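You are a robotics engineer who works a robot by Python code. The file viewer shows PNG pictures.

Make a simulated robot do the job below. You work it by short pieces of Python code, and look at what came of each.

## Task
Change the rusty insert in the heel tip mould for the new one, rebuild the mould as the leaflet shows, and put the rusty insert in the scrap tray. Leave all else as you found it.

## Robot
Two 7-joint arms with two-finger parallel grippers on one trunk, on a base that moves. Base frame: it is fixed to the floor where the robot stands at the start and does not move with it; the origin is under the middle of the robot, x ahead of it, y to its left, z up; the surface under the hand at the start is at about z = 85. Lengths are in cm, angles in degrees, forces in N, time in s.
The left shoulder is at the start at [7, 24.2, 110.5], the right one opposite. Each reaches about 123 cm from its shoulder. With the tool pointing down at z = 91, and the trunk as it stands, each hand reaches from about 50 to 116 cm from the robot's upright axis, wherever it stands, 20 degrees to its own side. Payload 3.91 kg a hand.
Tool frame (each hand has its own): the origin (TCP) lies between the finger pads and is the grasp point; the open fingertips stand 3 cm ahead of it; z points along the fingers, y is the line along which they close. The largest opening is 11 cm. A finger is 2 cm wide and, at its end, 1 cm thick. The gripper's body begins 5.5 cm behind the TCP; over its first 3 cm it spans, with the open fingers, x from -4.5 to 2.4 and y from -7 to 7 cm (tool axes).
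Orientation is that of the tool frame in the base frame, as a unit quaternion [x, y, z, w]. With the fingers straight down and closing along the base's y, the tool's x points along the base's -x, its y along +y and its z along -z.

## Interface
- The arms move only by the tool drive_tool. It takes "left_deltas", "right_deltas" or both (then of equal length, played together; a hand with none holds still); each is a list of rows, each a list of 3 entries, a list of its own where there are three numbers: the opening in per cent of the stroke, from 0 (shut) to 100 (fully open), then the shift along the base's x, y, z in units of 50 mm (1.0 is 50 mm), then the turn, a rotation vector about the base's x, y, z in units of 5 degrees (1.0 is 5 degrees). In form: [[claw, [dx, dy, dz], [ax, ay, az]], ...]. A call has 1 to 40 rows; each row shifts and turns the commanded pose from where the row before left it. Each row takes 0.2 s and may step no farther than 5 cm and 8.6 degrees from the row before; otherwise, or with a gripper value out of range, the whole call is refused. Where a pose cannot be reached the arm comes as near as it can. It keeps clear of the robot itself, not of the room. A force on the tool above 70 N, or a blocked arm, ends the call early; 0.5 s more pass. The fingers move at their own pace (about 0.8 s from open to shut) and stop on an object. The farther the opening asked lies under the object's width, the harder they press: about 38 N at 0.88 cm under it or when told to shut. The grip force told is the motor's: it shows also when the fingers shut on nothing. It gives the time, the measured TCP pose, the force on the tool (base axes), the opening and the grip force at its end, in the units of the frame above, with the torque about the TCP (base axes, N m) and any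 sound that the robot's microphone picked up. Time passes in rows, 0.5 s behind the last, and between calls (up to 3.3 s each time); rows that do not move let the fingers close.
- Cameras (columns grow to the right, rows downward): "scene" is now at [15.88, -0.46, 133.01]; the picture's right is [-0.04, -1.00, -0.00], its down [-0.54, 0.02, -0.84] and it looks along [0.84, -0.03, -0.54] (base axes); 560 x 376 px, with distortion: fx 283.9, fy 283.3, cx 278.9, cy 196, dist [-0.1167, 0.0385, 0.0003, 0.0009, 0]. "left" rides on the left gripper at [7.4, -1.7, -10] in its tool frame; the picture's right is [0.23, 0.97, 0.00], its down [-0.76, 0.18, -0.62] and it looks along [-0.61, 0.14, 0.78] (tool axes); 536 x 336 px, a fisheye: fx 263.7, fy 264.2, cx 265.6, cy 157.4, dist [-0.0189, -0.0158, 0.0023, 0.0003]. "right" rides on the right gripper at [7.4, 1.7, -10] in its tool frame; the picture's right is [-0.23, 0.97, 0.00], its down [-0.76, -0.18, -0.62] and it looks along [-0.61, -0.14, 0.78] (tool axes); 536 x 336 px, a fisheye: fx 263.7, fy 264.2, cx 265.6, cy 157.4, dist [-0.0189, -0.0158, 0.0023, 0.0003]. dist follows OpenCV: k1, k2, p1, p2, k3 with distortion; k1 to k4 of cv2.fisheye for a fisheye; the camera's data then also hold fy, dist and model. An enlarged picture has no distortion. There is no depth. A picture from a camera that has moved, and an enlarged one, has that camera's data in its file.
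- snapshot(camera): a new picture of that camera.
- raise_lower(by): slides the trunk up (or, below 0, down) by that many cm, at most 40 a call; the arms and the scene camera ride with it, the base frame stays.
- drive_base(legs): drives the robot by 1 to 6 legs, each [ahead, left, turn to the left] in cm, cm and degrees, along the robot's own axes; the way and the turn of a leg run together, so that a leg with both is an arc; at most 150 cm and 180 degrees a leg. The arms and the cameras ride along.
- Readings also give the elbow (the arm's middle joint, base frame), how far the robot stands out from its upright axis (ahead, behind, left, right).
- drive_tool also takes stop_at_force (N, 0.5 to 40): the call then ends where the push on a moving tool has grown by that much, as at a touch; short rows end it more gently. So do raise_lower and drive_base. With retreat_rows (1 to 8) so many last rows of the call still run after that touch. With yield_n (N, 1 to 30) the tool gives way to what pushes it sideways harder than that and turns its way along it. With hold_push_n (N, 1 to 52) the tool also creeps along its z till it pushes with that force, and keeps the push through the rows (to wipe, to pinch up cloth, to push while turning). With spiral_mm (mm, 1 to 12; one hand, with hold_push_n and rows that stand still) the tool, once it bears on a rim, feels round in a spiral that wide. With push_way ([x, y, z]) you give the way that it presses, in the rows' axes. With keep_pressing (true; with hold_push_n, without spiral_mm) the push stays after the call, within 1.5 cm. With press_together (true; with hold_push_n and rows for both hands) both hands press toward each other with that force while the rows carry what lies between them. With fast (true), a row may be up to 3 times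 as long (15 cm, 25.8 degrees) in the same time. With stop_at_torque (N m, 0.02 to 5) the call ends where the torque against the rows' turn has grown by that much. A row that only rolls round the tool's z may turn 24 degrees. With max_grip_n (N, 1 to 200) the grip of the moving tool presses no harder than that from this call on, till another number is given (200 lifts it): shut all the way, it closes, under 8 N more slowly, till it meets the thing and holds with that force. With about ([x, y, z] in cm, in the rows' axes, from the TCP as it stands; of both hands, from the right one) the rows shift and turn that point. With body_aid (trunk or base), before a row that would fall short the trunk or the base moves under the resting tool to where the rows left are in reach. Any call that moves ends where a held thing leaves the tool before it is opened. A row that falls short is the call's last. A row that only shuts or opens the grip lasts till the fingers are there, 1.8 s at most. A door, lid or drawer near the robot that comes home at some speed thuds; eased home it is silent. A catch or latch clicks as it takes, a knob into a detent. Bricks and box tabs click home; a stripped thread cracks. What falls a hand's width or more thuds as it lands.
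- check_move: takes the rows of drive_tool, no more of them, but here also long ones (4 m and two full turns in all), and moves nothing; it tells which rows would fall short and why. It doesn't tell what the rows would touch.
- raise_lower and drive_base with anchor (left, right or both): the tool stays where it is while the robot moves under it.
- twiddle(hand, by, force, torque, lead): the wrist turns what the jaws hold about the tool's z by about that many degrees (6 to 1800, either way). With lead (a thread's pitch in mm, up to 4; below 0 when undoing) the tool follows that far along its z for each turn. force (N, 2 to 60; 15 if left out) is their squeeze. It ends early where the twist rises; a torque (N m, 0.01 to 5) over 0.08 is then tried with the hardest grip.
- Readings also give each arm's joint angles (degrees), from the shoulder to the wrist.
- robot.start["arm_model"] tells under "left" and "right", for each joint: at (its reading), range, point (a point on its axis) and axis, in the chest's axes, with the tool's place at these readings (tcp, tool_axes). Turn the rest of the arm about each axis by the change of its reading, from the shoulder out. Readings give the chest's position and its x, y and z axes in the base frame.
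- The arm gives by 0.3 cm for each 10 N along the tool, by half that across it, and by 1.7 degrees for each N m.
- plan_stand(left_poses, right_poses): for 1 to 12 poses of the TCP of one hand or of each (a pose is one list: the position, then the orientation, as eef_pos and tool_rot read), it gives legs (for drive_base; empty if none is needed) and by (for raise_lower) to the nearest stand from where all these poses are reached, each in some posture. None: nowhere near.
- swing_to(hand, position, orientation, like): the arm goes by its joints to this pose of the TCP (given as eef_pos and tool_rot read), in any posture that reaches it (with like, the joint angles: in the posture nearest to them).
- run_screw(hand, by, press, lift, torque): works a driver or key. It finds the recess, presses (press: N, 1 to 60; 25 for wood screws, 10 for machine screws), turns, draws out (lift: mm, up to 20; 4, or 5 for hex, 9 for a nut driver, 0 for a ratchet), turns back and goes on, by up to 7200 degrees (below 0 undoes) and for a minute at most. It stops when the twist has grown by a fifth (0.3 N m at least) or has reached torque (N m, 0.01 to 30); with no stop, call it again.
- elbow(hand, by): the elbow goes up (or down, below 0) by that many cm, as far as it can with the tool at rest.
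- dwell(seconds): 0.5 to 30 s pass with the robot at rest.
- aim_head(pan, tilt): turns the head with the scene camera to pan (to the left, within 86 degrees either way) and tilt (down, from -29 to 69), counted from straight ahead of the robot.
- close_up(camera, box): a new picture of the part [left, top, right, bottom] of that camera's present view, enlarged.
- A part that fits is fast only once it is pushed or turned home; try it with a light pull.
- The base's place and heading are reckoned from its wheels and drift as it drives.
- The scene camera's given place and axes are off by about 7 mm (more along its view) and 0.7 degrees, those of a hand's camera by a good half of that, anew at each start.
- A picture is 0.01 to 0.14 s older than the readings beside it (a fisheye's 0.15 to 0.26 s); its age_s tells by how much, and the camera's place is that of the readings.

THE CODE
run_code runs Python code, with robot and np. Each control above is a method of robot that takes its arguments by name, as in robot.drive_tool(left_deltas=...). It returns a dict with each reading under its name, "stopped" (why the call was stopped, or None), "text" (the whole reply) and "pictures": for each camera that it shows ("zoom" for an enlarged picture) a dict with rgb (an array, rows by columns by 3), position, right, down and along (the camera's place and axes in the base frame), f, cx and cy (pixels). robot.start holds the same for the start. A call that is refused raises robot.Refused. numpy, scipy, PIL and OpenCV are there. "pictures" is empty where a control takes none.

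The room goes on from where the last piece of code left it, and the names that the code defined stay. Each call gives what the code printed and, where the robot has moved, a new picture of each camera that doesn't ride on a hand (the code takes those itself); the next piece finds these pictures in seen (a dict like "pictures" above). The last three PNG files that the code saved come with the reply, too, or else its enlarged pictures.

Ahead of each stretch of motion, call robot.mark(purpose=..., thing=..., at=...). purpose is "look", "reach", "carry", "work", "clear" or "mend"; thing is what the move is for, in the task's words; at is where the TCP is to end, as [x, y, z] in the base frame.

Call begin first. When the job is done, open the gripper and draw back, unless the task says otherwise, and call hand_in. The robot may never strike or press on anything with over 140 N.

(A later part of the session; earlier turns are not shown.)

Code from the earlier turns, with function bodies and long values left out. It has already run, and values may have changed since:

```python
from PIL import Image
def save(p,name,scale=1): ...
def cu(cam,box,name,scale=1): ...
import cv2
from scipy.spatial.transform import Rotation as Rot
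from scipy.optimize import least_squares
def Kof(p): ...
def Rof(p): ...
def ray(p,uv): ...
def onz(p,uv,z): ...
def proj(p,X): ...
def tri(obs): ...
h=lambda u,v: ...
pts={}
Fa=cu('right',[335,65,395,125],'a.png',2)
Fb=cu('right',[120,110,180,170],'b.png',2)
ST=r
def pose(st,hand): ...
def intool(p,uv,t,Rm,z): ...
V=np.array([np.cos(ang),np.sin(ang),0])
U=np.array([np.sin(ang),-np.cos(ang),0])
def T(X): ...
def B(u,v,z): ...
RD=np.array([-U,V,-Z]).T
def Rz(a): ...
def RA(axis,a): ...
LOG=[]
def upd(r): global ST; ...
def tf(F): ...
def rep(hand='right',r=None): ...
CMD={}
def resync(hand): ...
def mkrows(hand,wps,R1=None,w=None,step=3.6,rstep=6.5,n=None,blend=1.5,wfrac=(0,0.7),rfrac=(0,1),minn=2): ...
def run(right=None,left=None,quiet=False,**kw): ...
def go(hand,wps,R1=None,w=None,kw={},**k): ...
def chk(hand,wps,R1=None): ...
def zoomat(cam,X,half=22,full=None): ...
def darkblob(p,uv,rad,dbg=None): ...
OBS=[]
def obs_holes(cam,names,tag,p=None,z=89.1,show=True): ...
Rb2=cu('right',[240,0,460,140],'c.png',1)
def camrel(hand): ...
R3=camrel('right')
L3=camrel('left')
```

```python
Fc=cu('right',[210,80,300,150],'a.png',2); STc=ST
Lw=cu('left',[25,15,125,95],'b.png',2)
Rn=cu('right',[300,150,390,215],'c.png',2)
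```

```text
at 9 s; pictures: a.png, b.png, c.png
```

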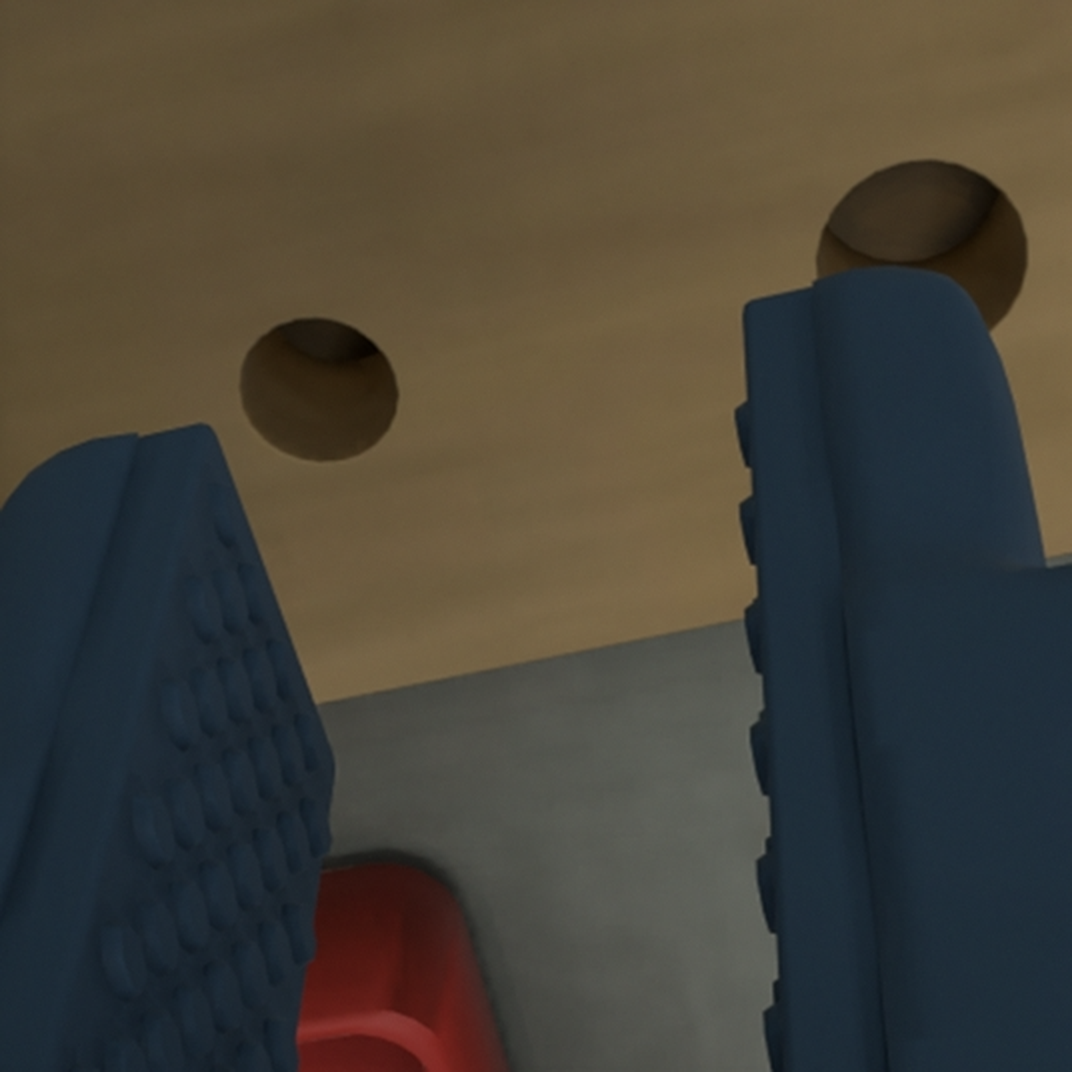

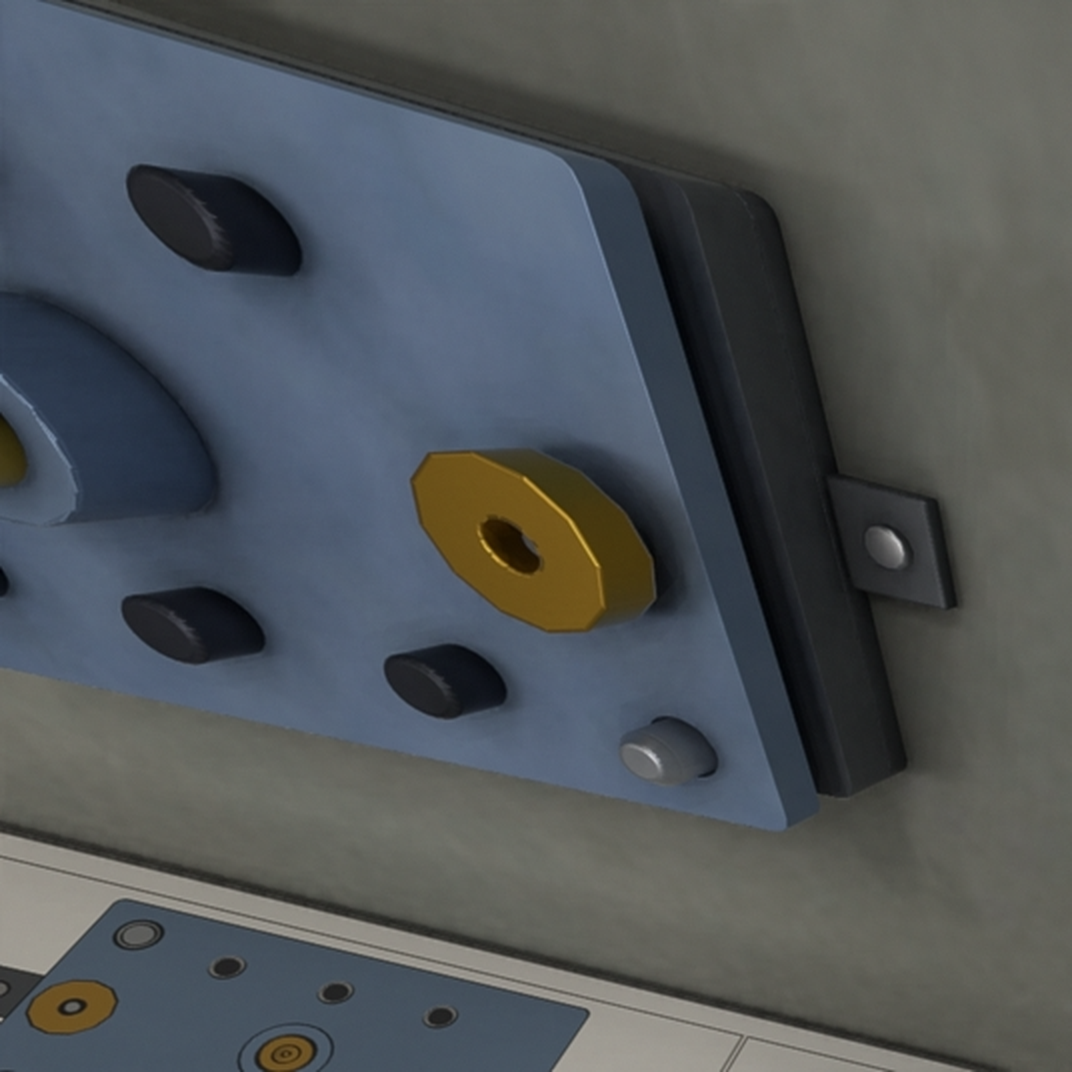

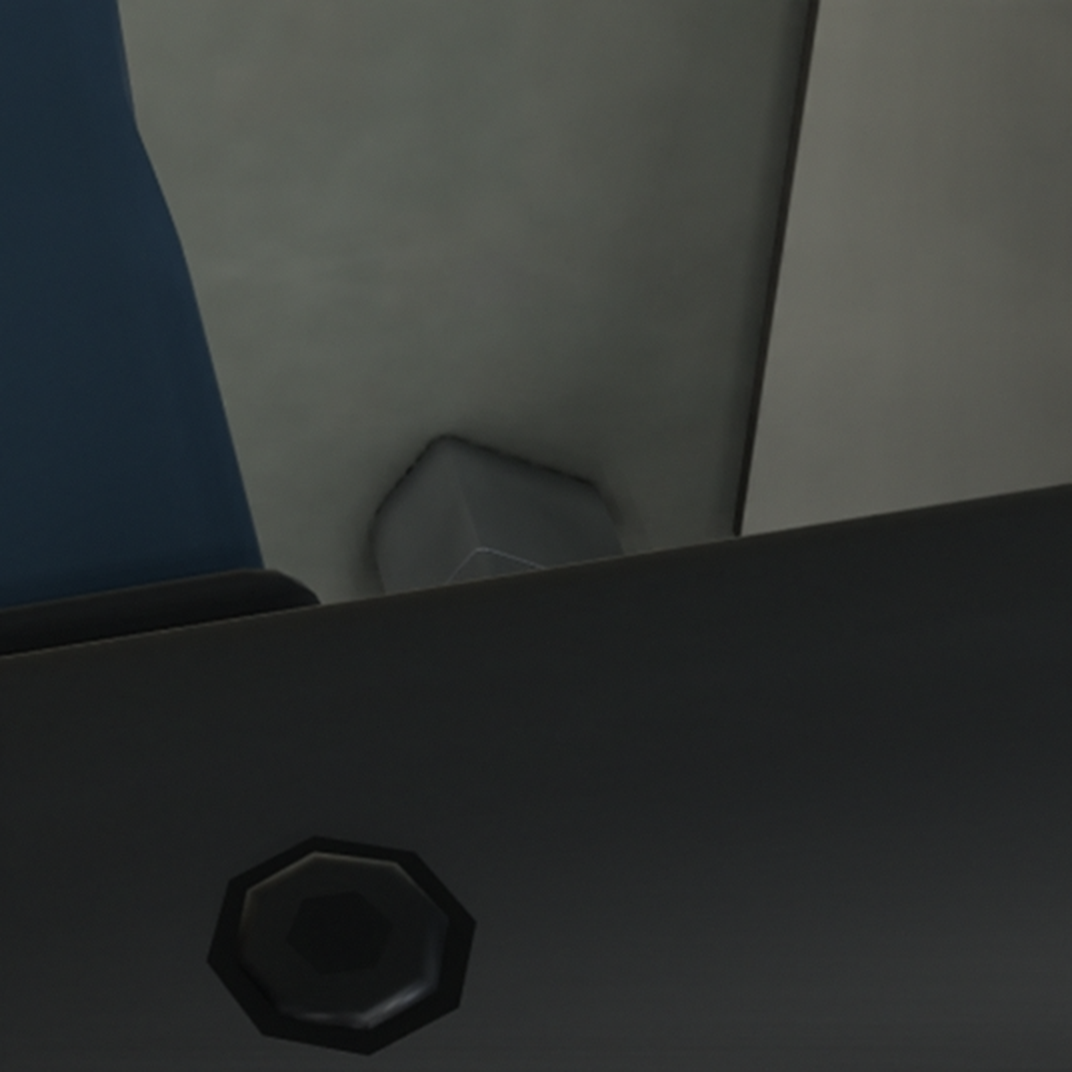

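```python
def orth(M): u,s,v=np.linalg.svd(M); return u@v
NOM={'right':(np.array([7.36,1.68,-10.0]),orth(np.array([[-0.2267,0.974,0],[-0.7618,-0.1773,-0.6231],[-0.6069,-0.1412,0.7821]]).T)),
     'left':(np.array([7.36,-1.68,-10.0]),orth(np.array([[0.2267,0.974,0],[-0.7618,0.1773,-0.6231],[-0.6069,0.1412,0.7821]]).T))}
def toolfromcam(p,hand):
    c,Rc=NOM[hand]; Rm=Rof(p)@Rc.T; return p['position']-Rm@c,Rm
def nrm(p,uv): return np.array([(uv[0]-p['cx'])/p['f'],(uv[1]-p['cy'])/p['f']])
# (picture, pixel, x sign, y sign, width)
FING={'right':[(Fa,(303,338),1,1,11.01),(Fa,(311,815),-1,1,11.01),(Fb,(712,291),1,-1,11.01),(Fb,(937,680),-1,-1,11.01),(Fc,(742,303),1,1,2.34),(Fc,(210,421),1,-1,2.34),(Fc,(337,766),-1,-1,2.34)]}
FLINE={'right':[(Fb,(745,1070),-1,-1,11.01)]}
def fingres(hand,c,Rc,a,dl):
    res=[]
    for p,uv,sx,sy,w in FING[hand]:
        q=Rc.T@(np.array([sx*a,sy*(w/2+dl),3])-c); res+=list((q[:2]/q[2]-nrm(p,h(*uv)))/0.0015)
    return res
def fitfing(hand):
    def f(x):
        c=NOM[hand][0]+x[:3]; Rc=Rot.from_rotvec(x[3:6],degrees=True).as_matrix()@NOM[hand][1]
        return fingres(hand,c,Rc,x[6],x[7])+list(x[:3]/0.6)+list(x[3:6]/0.4)+[(x[6]-1)/0.1,x[7]/0.3]
    s=least_squares(f,[0,0,0,0,0,0,1,0]); print(s.x,s.fun, np.sqrt(np.diag(np.linalg.inv(s.jac.T@s.jac)))); return s.x
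x=fitfing('right')
def bundle(hand,src='cam',sp=0.04,sr=0.08,verbose=True,tags=None):
    ob=[o for o in OBS if o['cam']==hand and (tags is None or o['tag'] in tags)]; names=sorted({o['n'] for o in ob}); tg=sorted({o['tag'] for o in ob})
    base={}
    for o in ob: base[o['tag']]=toolfromcam(o['p'],hand) if src=='cam' else o['st']
    def f(x):
        c=NOM[hand][0]+x[:3]; Rc=Rot.from_rotvec(x[3:6],degrees=True).as_matrix()@NOM[hand][1]
        res=fingres(hand,c,Rc,x[6],x[7])+list(x[:3]/0.6)+list(x[3:6]/0.4)+[(x[6]-1)/0.1,x[7]/0.3]
        P=x[8:8+3*len(names)].reshape(-1,3); D=x[8+3*len(names):].reshape(-1,6)
        cams={}
        for k,t_ in enumerate(tg):
            t,Rm=base[t_]; t=t+D[k,:3]; Rm=Rot.from_rotvec(D[k,3:],degrees=True).as_matrix()@Rm; cams[t_]=(t+Rm@c,Rm@Rc)
        for o in ob:
            cc,RR=cams[o['tag']]; q=RR.T@(P[names.index(o['n'])]-cc); res+=list((q[:2]/q[2]-nrm(o['p'],o['uv']))/o.get('sig',0.0005))
        res+=list((D[:,:3]/sp).ravel())+list((D[:,3:]/sr).ravel())
        for grp in ('h','p'):
            ii=[i for i,n in enumerate(names) if n[0].lower()==grp and n!='pl']
            if len(ii)>1: res+=list((P[ii,2]-P[ii,2].mean())/0.01)
        res+=list(((P-np.array([pts[n] for n in names]))/3).ravel())
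        return res
    x0=np.r_[0,0,0,0,0,0,1,0,np.array([pts[n] for n in names]).ravel(),np.zeros(6*len(tg))]
    s=least_squares(f,x0); sd=np.sqrt(np.diag(np.linalg.inv(s.jac.T@s.jac)))
    P=s.x[8:8+3*len(names)].reshape(-1,3); D=s.x[8+3*len(names):].reshape(-1,6)
    if verbose:
        print(src,'cost',round(2*s.cost,1),'n',len(s.fun)-len(x0),'cal',s.x[:8],'sd',sd[:8])
        for n,X,sg in zip(names,P,sd[8:].reshape(-1,3) if (len(sd)-8)%3==0 else P): print('  ',n,T(X),sg)
        for t_,d in zip(tg,D): print('  ',t_,tf(d[:3]),tf(d[3:]))
    return s.x[:8],dict(zip(names,P)),dict(zip(tg,D))
_=bundle('right','cam');_=bundle('right','eef')
```

```text
[-0.65  0.54  0.38 -0.21 -0.03  0.36  0.97  0.08] [-0.14  0.15  0.04  0.45 -0.21  0.31  0.06 -0.35  0.17 -0.39  0.15 -0.04 -0.02 -0.15 -1.08  0.9   0.63 -0.53 -0.08  0.91 -0.28  0.28] [0.09 0.07 0.07 0.26 0.38 0.15 0.01 0.02]
cam cost 8.6 n 49 cal [-0.62  0.51  0.39 -0.35 -0.15  0.33  0.97  0.08] sd [0.06 0.03 0.05 0.11 0.21 0.11 0.01 0.02]
   H1 [ 14.88 -21.94  88.43] [0.07 0.06 0.1 ]
   h1 [  9.38 -21.92  88.43] [0.06 0.06 0.1 ]
   h2 [  9.36 -25.53  88.43] [0.06 0.06 0.1 ]
   h3 [  9.35 -29.13  88.43] [0.06 0.05 0.1 ]
   h4 [  9.32 -32.73  88.43] [0.05 0.05 0.1 ]
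   h5 [  9.3  -36.32  88.43] [0.06 0.05 0.1 ]
   h6 [  9.28 -39.92  88.43] [0.06 0.05 0.1 ]
   r0 [0.   0.01 0.01] [ 0.04 -0.01  0.02]
   r1 [-0.01 -0.01 -0.01] [-0.02  0.02 -0.03]
eef cost 8.6 n 49 cal [-0.64  0.51  0.37 -0.31 -0.04  0.29  0.97  0.09] sd [0.06 0.03 0.05 0.11 0.21 0.11 0.01 0.02]
   H1 [ 14.73 -21.97  88.47] [0.07 0.06 0.1 ]
   h1 [  9.25 -21.94  88.47] [0.06 0.06 0.1 ]
   h2 [  9.23 -25.54  88.47] [0.06 0.06 0.1 ]
   h3 [  9.23 -29.13  88.47] [0.06 0.05 0.1 ]
   h4 [  9.21 -32.72  88.47] [0.05 0.05 0.1 ]
   h5 [  9.19 -36.3   88.47] [0.06 0.05 0.1 ]
   h6 [  9.18 -39.88  88.47] [0.06 0.05 0.1 ]
   r0 [-0.02 -0.01  0.01] [0.01 0.01 0.05]
   r1 [ 0.01  0.01 -0.  ] [-0.01 -0.   -0.03]
at 9 s; pictures: none, as the robot has not moved
```

```python
CAL={}
CAL['right']=bundle('right','cam',verbose=False)[0]
def fix(p,hand,D=None):
    x=CAL[hand]; t,Rm=toolfromcam(p,hand)
    if D is not None: t=t+D[:3]; Rm=Rot.from_rotvec(D[3:],degrees=True).as_matrix()@Rm
    Rc=Rm@Rot.from_rotvec(x[3:6],degrees=True).as_matrix()@NOM[hand][1]
    q=dict(p); q['position']=t+Rm@(NOM[hand][0]+x[:3]); q['right'],q['down'],q['along']=Rc.T; q['tool']=(t,Rm); q['raw']={k:v for k,v in p.items() if k!='rgb'}
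    return q
def snap(hand): return fix(robot.snapshot(camera=hand)['pictures'][hand],hand)
def zm(hand,X,half=30,full=None,name=None,scale=2):
    p=fix(zoomat(hand,X,half,full or snap(hand)),hand)
    if name: save(p,name,scale)
    return p
robot.mark(purpose='reach',thing='core pin',at=B(-3.5,-4.3,93.3).tolist())
go('right',[B(-2.5,-5.5,100)],RD)
R4=snap('right'); save(R4,'a.png',2)
print(T(R4['tool'][0]))
Rp=zm('right',B(-1,-2,91),75,R4,'b.png')
```

```text
right T [ -2.68  -5.41 100.14] rot [-0.15  0.06  0.3 ] F [-0.96 -1.29  0.4 ] M [-0.01  0.01  0.  ] w 2.34 g 0.0 t 11.9  ["right joints allow a turn about the tool's z of: [60.0, -280.0]"]
[ -2.53  -5.53 100.24]
at 12 s; pictures: scene, a.png, b.png
```

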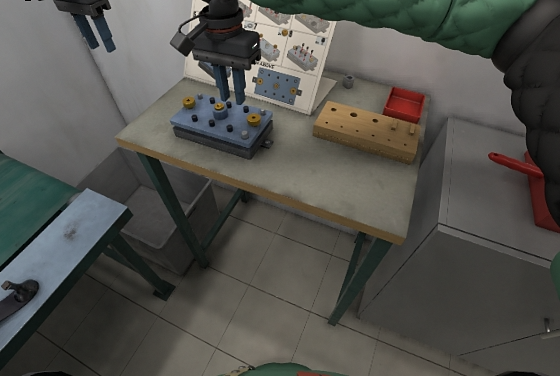

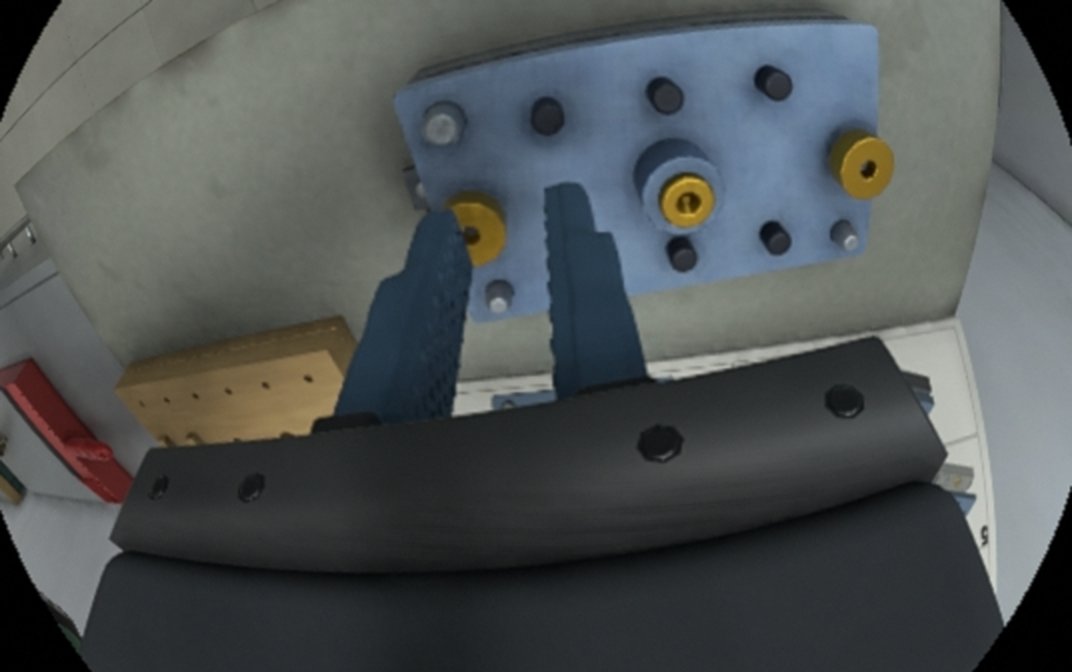

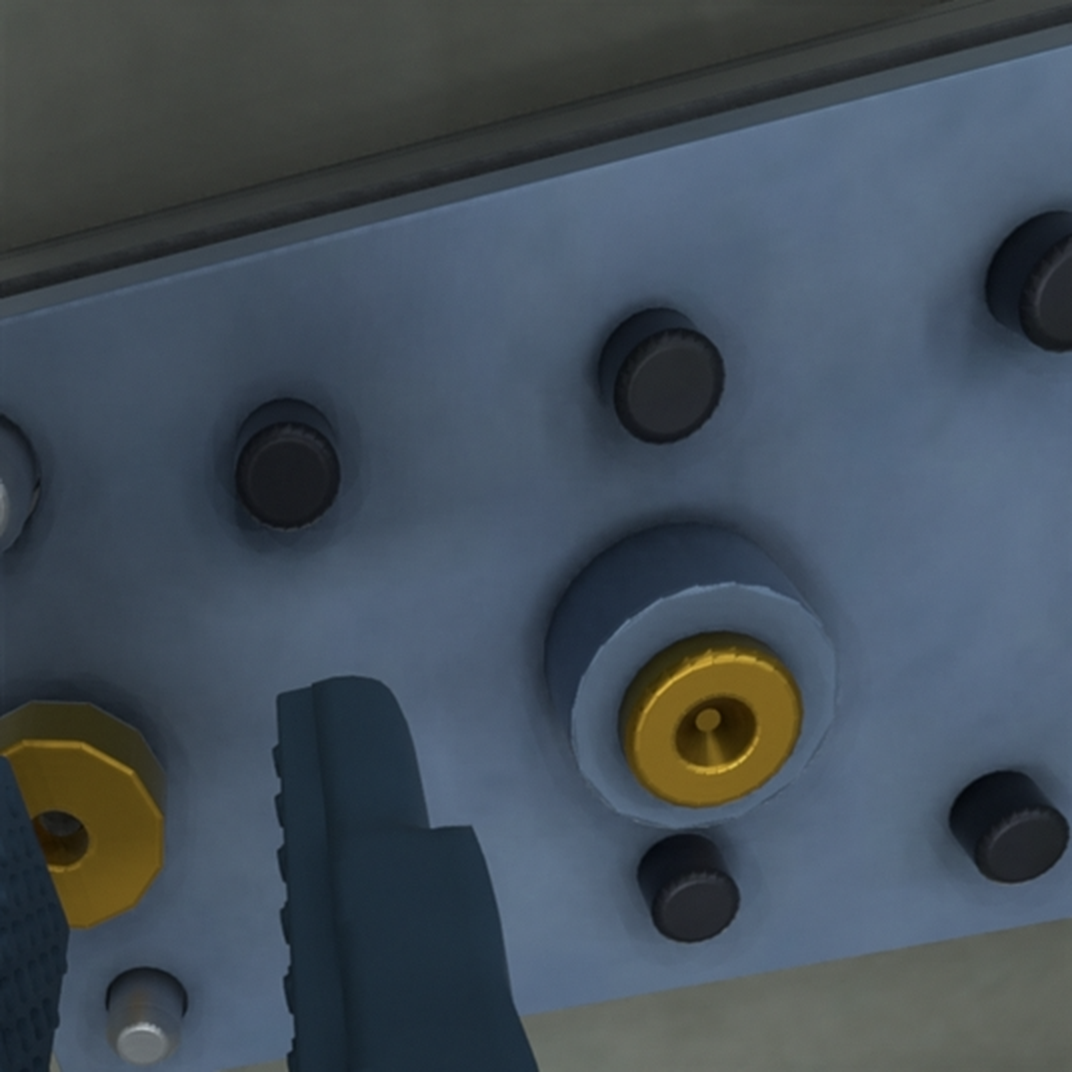

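```python
from scipy.ndimage import map_coordinates
TH=np.linspace(0,2*np.pi,96,endpoint=False)
def circ(c,r,ax=None):
    if ax is None: e1,e2=U,V
    else:
        e1=np.cross(V,ax);e1/=np.linalg.norm(e1);e2=np.cross(ax,e1)
    return c+r*(np.outer(np.cos(TH),e1)+np.outer(np.sin(TH),e2))
def pj(p,X):
    c=(np.asarray(X)-p['position'])@Rof(p); return c[...,:2]/c[...,2:]*p['f']+[p['cx'],p['cy']]
DIRS=np.c_[np.cos(np.linspace(0,2*np.pi,360,endpoint=False)),np.sin(np.linspace(0,2*np.pi,360,endpoint=False))]
def hulld(uv,x): return (x@DIRS.T-(uv@DIRS.T).max(0)).max(1)
def hullsamp(uv,n=80):
    H=cv2.convexHull(uv.astype(np.float32))[:,0].astype(float); H=np.vstack([H,H[:1]])
    s=np.r_[0,np.cumsum(np.linalg.norm(np.diff(H,axis=0),axis=1))]; ss=np.linspace(0,s[-1],n,endpoint=False)
    P=np.c_[np.interp(ss,s,H[:,0]),np.interp(ss,s,H[:,1])]
    N=DIRS[(P@DIRS.T-(uv@DIRS.T).max(0)).argmax(1)]
    return P,N
def edges(img,P,N,k,sign=0,ch=None):
    g=cv2.GaussianBlur(img.astype(np.float32),(0,0),1.0); ts=np.arange(-k,k+.01,0.25)
    X=P[:,None]+N[:,None]*ts[None,:,None]
    prof=np.stack([map_coordinates(g[...,c],[X[...,1],X[...,0]],order=1,mode='nearest') for c in range(3)],-1)
    d=prof[:,4:]-prof[:,:-4]; tt=ts[2:-2]
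    m=np.linalg.norm(d,axis=2) if ch is None else (d@np.array(ch))*(sign or 1)
    i=m.argmax(1); ok=(m.max(1)>1.2)&(i>0)&(i<len(tt)-1)&(P[:,0]>2)&(P[:,1]>2)&(P[:,0]<img.shape[1]-3)&(P[:,1]<img.shape[0]-3)
    return (P+N*tt[i][:,None]),ok
def fitsil(views,model,x0,prior,ks=(14,6,3),ch=None,sign=0,mask=None):
    """model(x,i)->3D points whose hull is the outline in view i"""
    x=np.array(x0,float); x0=x.copy()
    for k in ks:
        E=[]
        for i,p in enumerate(views):
            P,N=hullsamp(pj(p,model(x,i))); e,ok=edges(p['rgb'],P,N,k,sign,ch)
            if mask: ok&=mask(P,N,i)
            E.append(e[ok])
        f=lambda y:np.concatenate([hulld(pj(p,model(y,i)),E[i]) for i,p in enumerate(views)]+[(y-x0)/np.array(prior)*0.5])
        s=least_squares(f,x,loss='cauchy',f_scale=max(0.6,k/5),diff_step=None,x_scale=0.01); x=s.x
    return x,np.median(np.abs(s.fun)),E
def draw(p,curves,name,scale=2,dots=None):
    im=cv2.resize(p['rgb'],None,fx=scale,fy=scale,interpolation=cv2.INTER_CUBIC)
    for X in curves:
        uv=(pj(p,X)+.5)*scale-.5; cv2.polylines(im,[np.round(uv*16).astype(np.int32)],True,(255,40,40),1,cv2.LINE_AA,4)
    if dots is not None:
        for q in dots: cv2.circle(im,tuple(np.round((q+.5)*scale-.5).astype(int).tolist()),2,(0,255,0),-1)
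    Image.fromarray(im).save(name)
def cyl(u,v,r,z0,z1): return np.vstack([circ(B(u,v,z0),r),circ(B(u,v,z1),r)])
def rcyl(u,v,r,z0,z1,f=0.08): return np.vstack([circ(B(u,v,z0),r),circ(B(u,v,z1-f),r),circ(B(u,v,z1-f*.3),r-f*.3),circ(B(u,v,z1),r-f)])
G={'pFR':(-3.7,-4.6),'pFM':(-3.7,0),'pFL':(-3.7,4.6),'pBR':(3.7,-4.6),'pBM':(3.7,0),'pBL':(3.7,4.6)}
for n,uv in [('pFR',(289,476)),('pFM',(669,387)),('pBM',(695,903)),('pBL',(1019,843))]:
    print(n,[T(onz(Rp,h(*uv),z)) for z in (91.0,91.5)])
```

```text
pFR [array([-3.39, -4.  , 91.  ]), array([-3.54, -3.99, 91.5 ])]
pFM [array([-3.37,  0.52, 91.  ]), array([-3.52,  0.42, 91.5 ])]
pBM [array([ 3.91,  0.5 , 91.  ]), array([ 3.56,  0.4 , 91.5 ])]
pBL [array([ 3.95,  5.02, 91.  ]), array([ 3.6,  4.8, 91.5])]
at 12 s; pictures: none, as the robot has not moved
```

```python
def grid(x,n,g=None):
    a,b=g or G[n]; c,s=np.cos(np.radians(x[2])),np.sin(np.radians(x[2])); return x[0]+c*a-s*b,x[1]+s*a+c*b
nm=['pFR','pFM','pFL','pBM','pBL']
vw=[zm('right',B(G[n][0]+.35,G[n][1]+.55,90.3),26,R4) for n in nm]
def model(x,i):
    u,v=grid(x,None,(np.sign(G[nm[i]][0])*x[6],G[nm[i]][1])); return rcyl(u,v,x[5],x[3],x[4])
x,e,E=fitsil(vw,model,[0.35,0.55,0,89.6,90.8,0.55,3.7],[1,1,2,2,2,.3,.3],ks=(25,12,6,3),ch=[0,.3,1])
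print(np.round(x,3).tolist(),e)
MX=x.copy()
ims=[]
for i,p in enumerate(vw[:4]):
    m=model(x,i); draw(p,[m[:96],m[-96:]],'t.png',1,E[i]); ims.append(np.array(Image.open('t.png')))
Image.fromarray(np.vstack([np.hstack(ims[:2]),np.hstack(ims[2:])])).save('a.png')
import os; os.remove('t.png')
```

```text
[0.402, 0.56, -0.198, 89.74, 90.871, 0.642, 3.705] 0.5147141573335432
at 12 s; pictures: a.png
```

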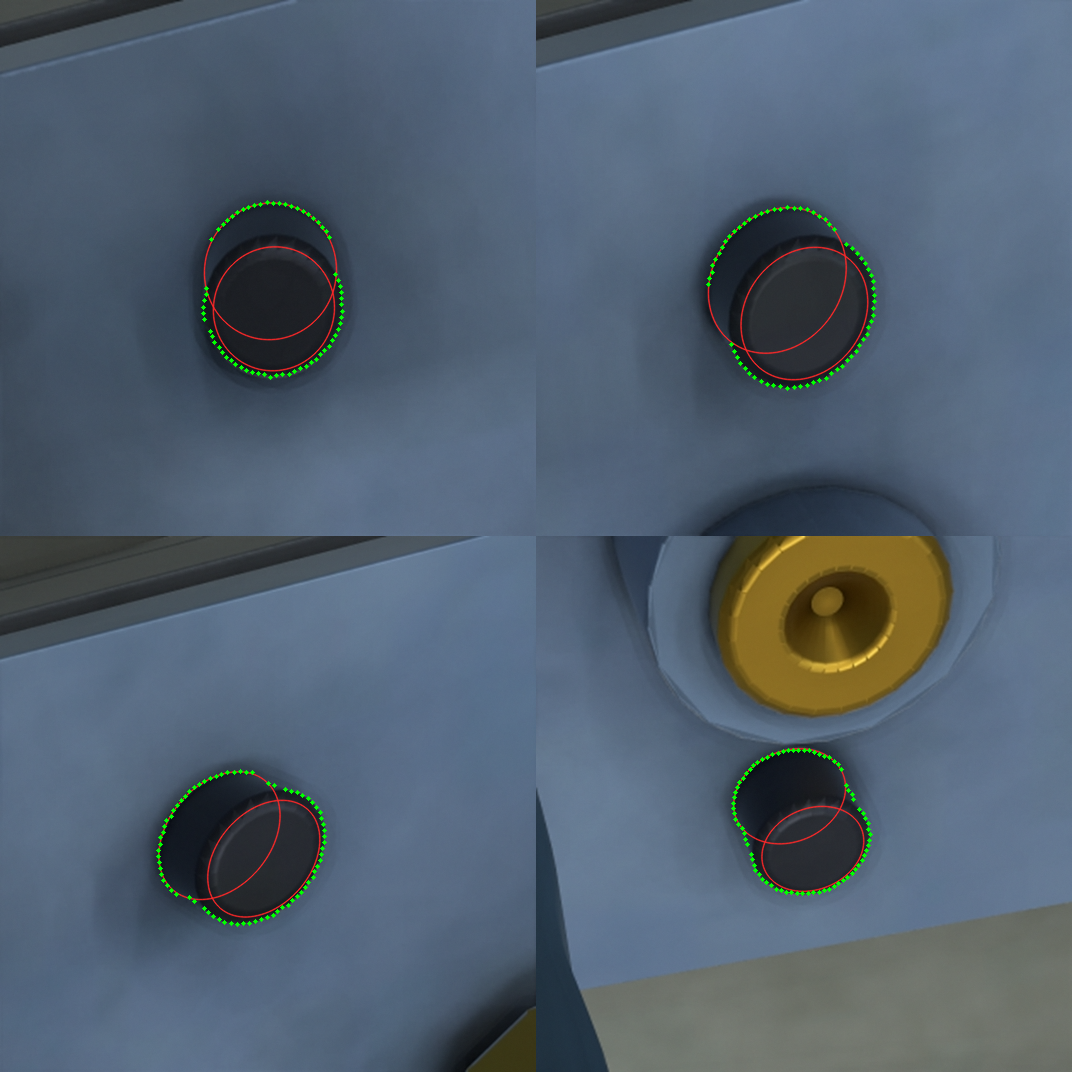

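```python
PL=[]
def campose(hand):
    t,Rm=toolfromcam(robot.snapshot(camera=hand)['pictures'][hand],hand); return t,Rm
def resync(hand): CMD[hand]=campose(hand)
def where(hand='right'):
    t,Rm=campose(hand); te,Re=pose(ST,hand); PL.append((hand,T(t),T(te),T(CMD[hand][0])))
    print('  cam',T(t),tf(Rot.from_matrix(Rm@RD.T).as_rotvec(degrees=True)),'cam-cmd',tf(t-CMD[hand][0]),'eef-cam',tf(te-t))
resync('right')
PIN={n:grid(MX,n) for n in G}; print(PIN)
u,v=PIN['pFR']
go('right',[B(u,v,96.5),B(u,v,92.95)],RD,step=2.2,kw=dict()); where()
R5=snap('right'); p=zm('right',B(u,v,90.3),45,R5)
def pinmodel(x,i): return rcyl(x[0],x[1],0.645,x[2],x[2]+1.13)
m=pinmodel([u,v,89.74],0); t,Rm=p['tool']
tip=lambda w,s:np.array([t+Rm@np.array(q) for q in [(1,s*w/2,3),(-1,s*w/2,3),(-1,s*w/2,1),(1,s*w/2,1)]])
draw(p,[m[:96],m[-96:],tip(2.5,1),tip(2.5,-1)],'a.png')
```

```text
{'pFR': (np.float64(-3.3138187083881943), np.float64(-4.026862696085206)), 'pFM': (np.float64(-3.2979549286565923), np.float64(0.5731099495391812)), 'pFL': (np.float64(-3.2820911489249904), np.float64(5.173082595163568)), 'pBR': (np.float64(4.08613728674669), np.float64(-4.052382689566478)), 'pBM': (np.float64(4.102001066478292), np.float64(0.5475899560579089)), 'pBL': (np.float64(4.117864846209893), np.float64(5.147562601682296))}
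right T [-3.4  -3.89 92.91] rot [-0.12 -0.3  -0.32] F [0.49 0.08 0.6 ] M [-0.01 -0.01 -0.06] w 2.34 g 0.2 t 13.4  ["right joints allow a turn about the tool's z of: [60.0, -280.0]"]
  cam [-3.3  -3.9  92.99] [ 0.03 -0.29 -0.4 ] cam-cmd [0.01 0.13 0.04] eef-cam [-0.1   0.   -0.08]
at 13 s; pictures: scene, a.png
```

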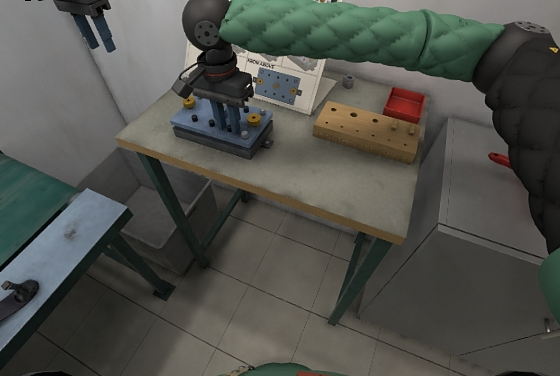

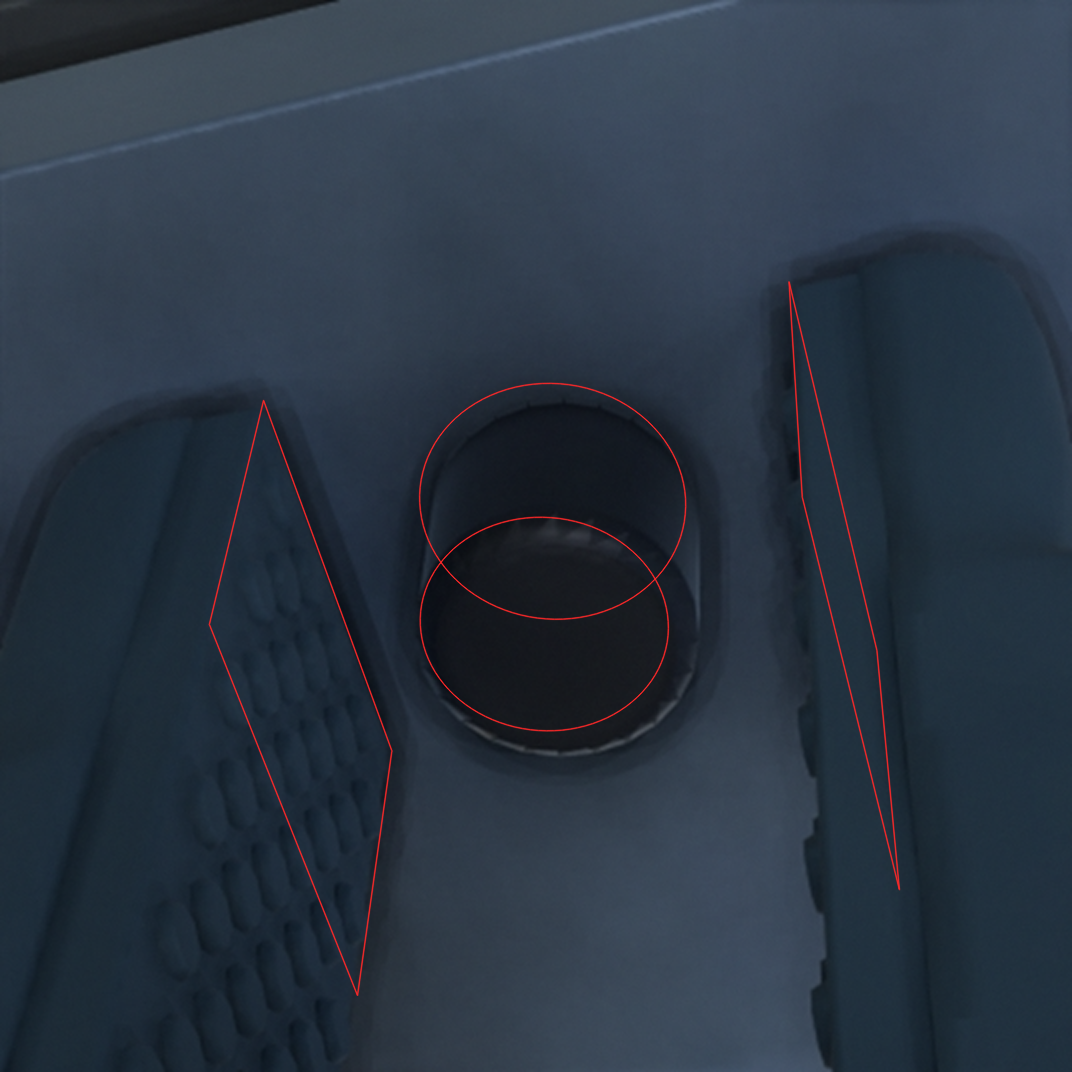

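```python
def intoolframe(p,X): t,Rm=p['tool']; return Rm.T@(np.array(X)-t)
x,e,E=fitsil([p],pinmodel,[u+.07,v+.05,89.74],[.5,.5,.2],ks=(10,5,3),ch=[0,.3,1]); print(x,e,intoolframe(p,B(*x)))
def grip(hand,w,force=None,**kw):
    if force: kw['max_grip_n']=force
    c=w/11*100
    return run(**{hand:([[c,[0,0,0],[0,0,0]]],CMD[hand],c)},**kw)
grip('right',0,15); where()
robot.mark(purpose='carry',thing='core pin',at=B(9.3,-39.9,91.7).tolist())
GP={'pFR':CMD['right'][0].copy()}
go('right',[CMD['right'][0]+[0,0,4.5]],step=1.2); where()
R6=snap('right'); t,Rm=R6['tool']; p=zm('right',t+Rm@[0,0,4],50,R6,'a.png')
Ls=robot.snapshot(camera='scene')['pictures']['scene']; save(zoomat('scene',t+Rm@[0,0,4],24,Ls),'b.png',2)
```

```text
[-3.1  -4.03 89.54] 0.25394619046493005 [-0.18 -0.14  3.45]
right T [-3.38 -3.91 92.91] rot [-0.53 -0.22 -0.32] F [ 1.1  -5.21  1.3 ] M [-0.18 -0.07  0.02] w 1.18 g 13.9 t 14.6  ["right joints allow a turn about the tool's z of: [60.0, -280.0]"]
  cam [-3.31 -3.99 92.82] [-0.54 -0.16 -0.29] cam-cmd [ 0.    0.04 -0.13] eef-cam [-0.06  0.08  0.09]
right T [-3.37 -3.9  97.42] rot [-0.42 -0.18 -0.32] F [-0.02  0.85  0.3 ] M [-0.04  0.01 -0.01] w 1.18 g 14.2 t 15.9  ["right joints allow a turn about the tool's z of: [60.0, -280.0]"]
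  cam [-3.24 -4.01 97.38] [-0.4  -0.07 -0.37] cam-cmd [ 0.08  0.02 -0.07] eef-cam [-0.13  0.1   0.04]
at 16 s; pictures: scene, a.png, b.png
```

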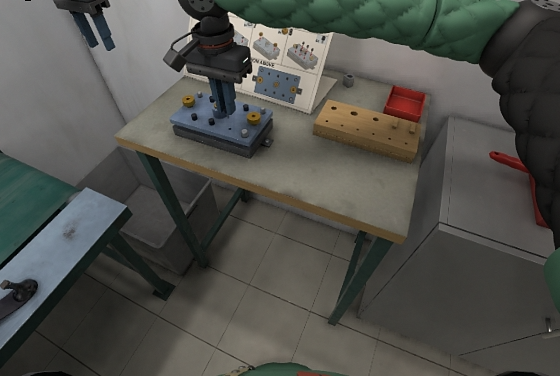

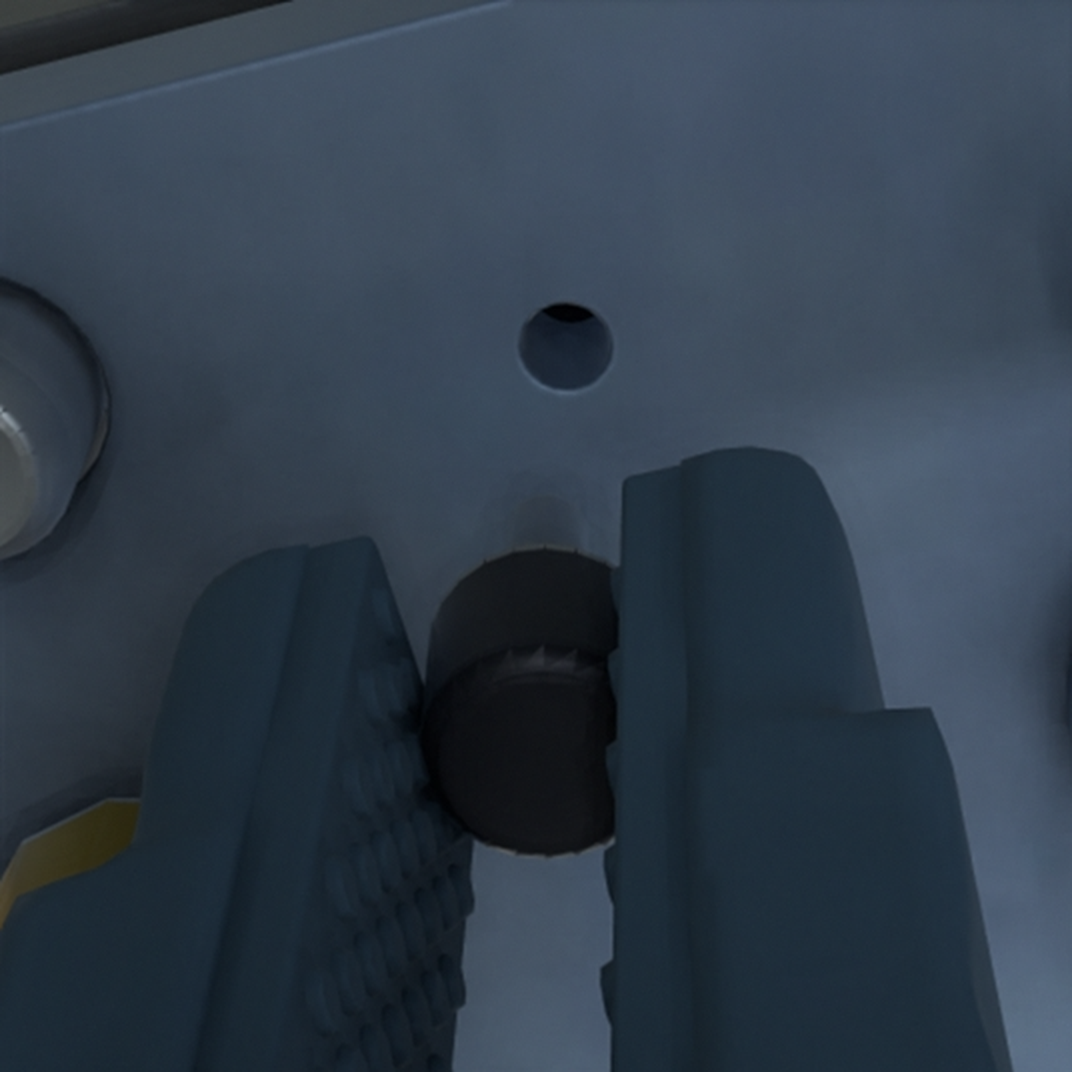

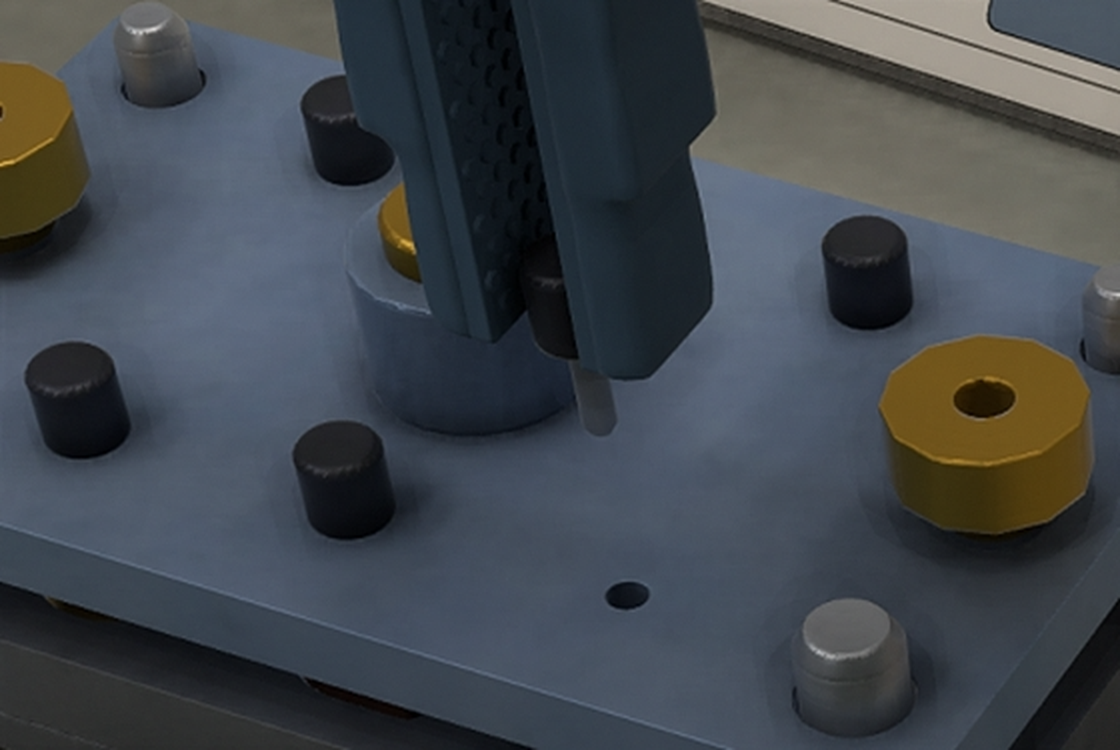

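```python
def tcirc(p,c,r):
    t,Rm=p['tool']; return t+(np.array(c)+r*np.c_[np.cos(TH),np.sin(TH),0*TH])@Rm.T
def heldpin(p,x0=(-0.15,0,3.3),r=0.65,fixz=None):
    def mod(x,i): return np.vstack([tcirc(p,(x[0],x[1],x[2]),r),tcirc(p,(x[0],x[1],x[2]-1.12),r),tcirc(p,(x[0],x[1],x[2]-1.2),r-.08)])
    x,e,E=fitsil([p],mod,x0,[.5,.1,fixz or .5],ks=(12,5,3),mask=lambda P,N,i:(np.abs(N[:,1])>0.72))
    return x,e,E,mod
x,e,E,mod=heldpin(p); print(x,e)
def fithole(p,X,r=0.32,ks=(20,8,3),ch=[1,1,1],fixr=.2,mask=None):
    X=T(X)
    y,e,E=fitsil([p],lambda y,i:circ(B(y[0],y[1],X[2]),y[2]),[X[0],X[1],r],[.5,.5,fixr],ks=ks,ch=ch,mask=mask); return y,e,E
y,e,E2=fithole(p,B(*PIN['pFR'],89.7)); print('hole',y,e)
m=mod(x,0)
draw(p,[m[:96],m[96:192],circ(B(y[0],y[1],89.7),y[2])]+[tcirc(p,(x[0],x[1],x[2]+L),.25) for L in (1.5,2.0)],'a.png',2,np.vstack(E+E2))
q=zm('right',t+Rm@[0,0,5],20,R6); a=q['rgb'].astype(float); a=np.clip((a-np.percentile(a,15))/(np.percentile(a,99)-np.percentile(a,15)),0,1)*255; Image.fromarray(a.astype(np.uint8)).save('b.png')
# shaft length from the head camera
zs=zoomat('scene',t+Rm@[0,0,4],24,Ls)
print(T(onz(zs,h(627,596),89.7)))
ZS=zs
```

```text
[-0.28 -0.08  3.68] 0.3029663343926927
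hole [-3.09 -4.09  0.31] 0.2714644671790438
[-2.96 -4.14 89.7 ]
at 16 s; pictures: a.png, b.png
```

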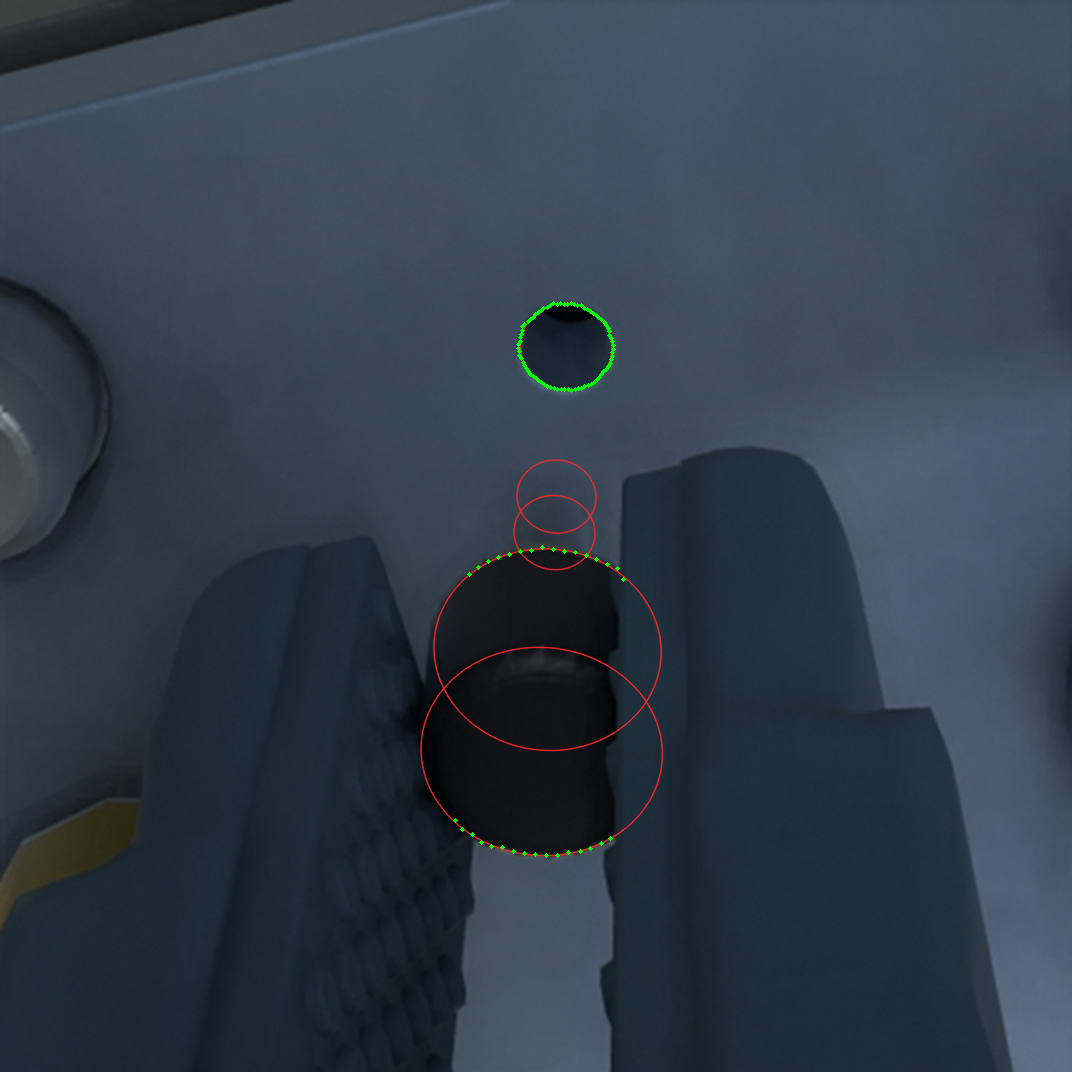

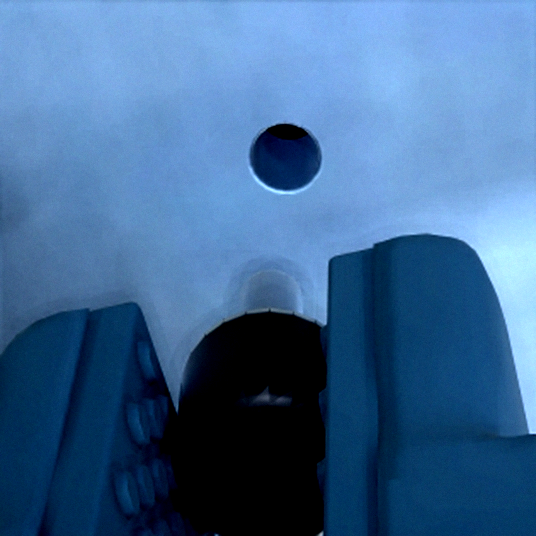

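```python
t,Rm=p['tool']
cn=t+Rm@[0.97,0.67,3]
off=np.array(h(492,341))-pj(ZS,cn); print(off)
Z2=dict(ZS); Z2['cx']+=off[0]; Z2['cy']+=off[1]
X,e=tri([(Z2,h(598,417)),(p,h(548,533))]); print('tip centre',intoolframe(p,X),e)
X,e=tri([(Z2,h(627,596)),(p,h(566,346))]); print('hole',T(X),intoolframe(p,X),e)
tip=lambda w,s:np.array([t+Rm@np.array(q) for q in [(.97,s*w/2,3),(-.97,s*w/2,3),(-.97,s*w/2,1),(.97,s*w/2,1)]])
draw(Z2,[tip(1.34,1),tip(1.34,-1),tcirc(p,(-.12,-.03,3.35),.65),tcirc(p,(-.12,-.03,2.22),.65),tcirc(p,(-.12,-.03,4.95),.25)],'a.png')
```

```text
[ 4.36 -8.54]
tip centre [-0.08 -0.06  4.74] 0.009034437737265194
hole [-3.07 -4.08 89.5 ] [-0.16 -0.02  7.88] 0.06121397553473864
at 16 s; pictures: a.png
```

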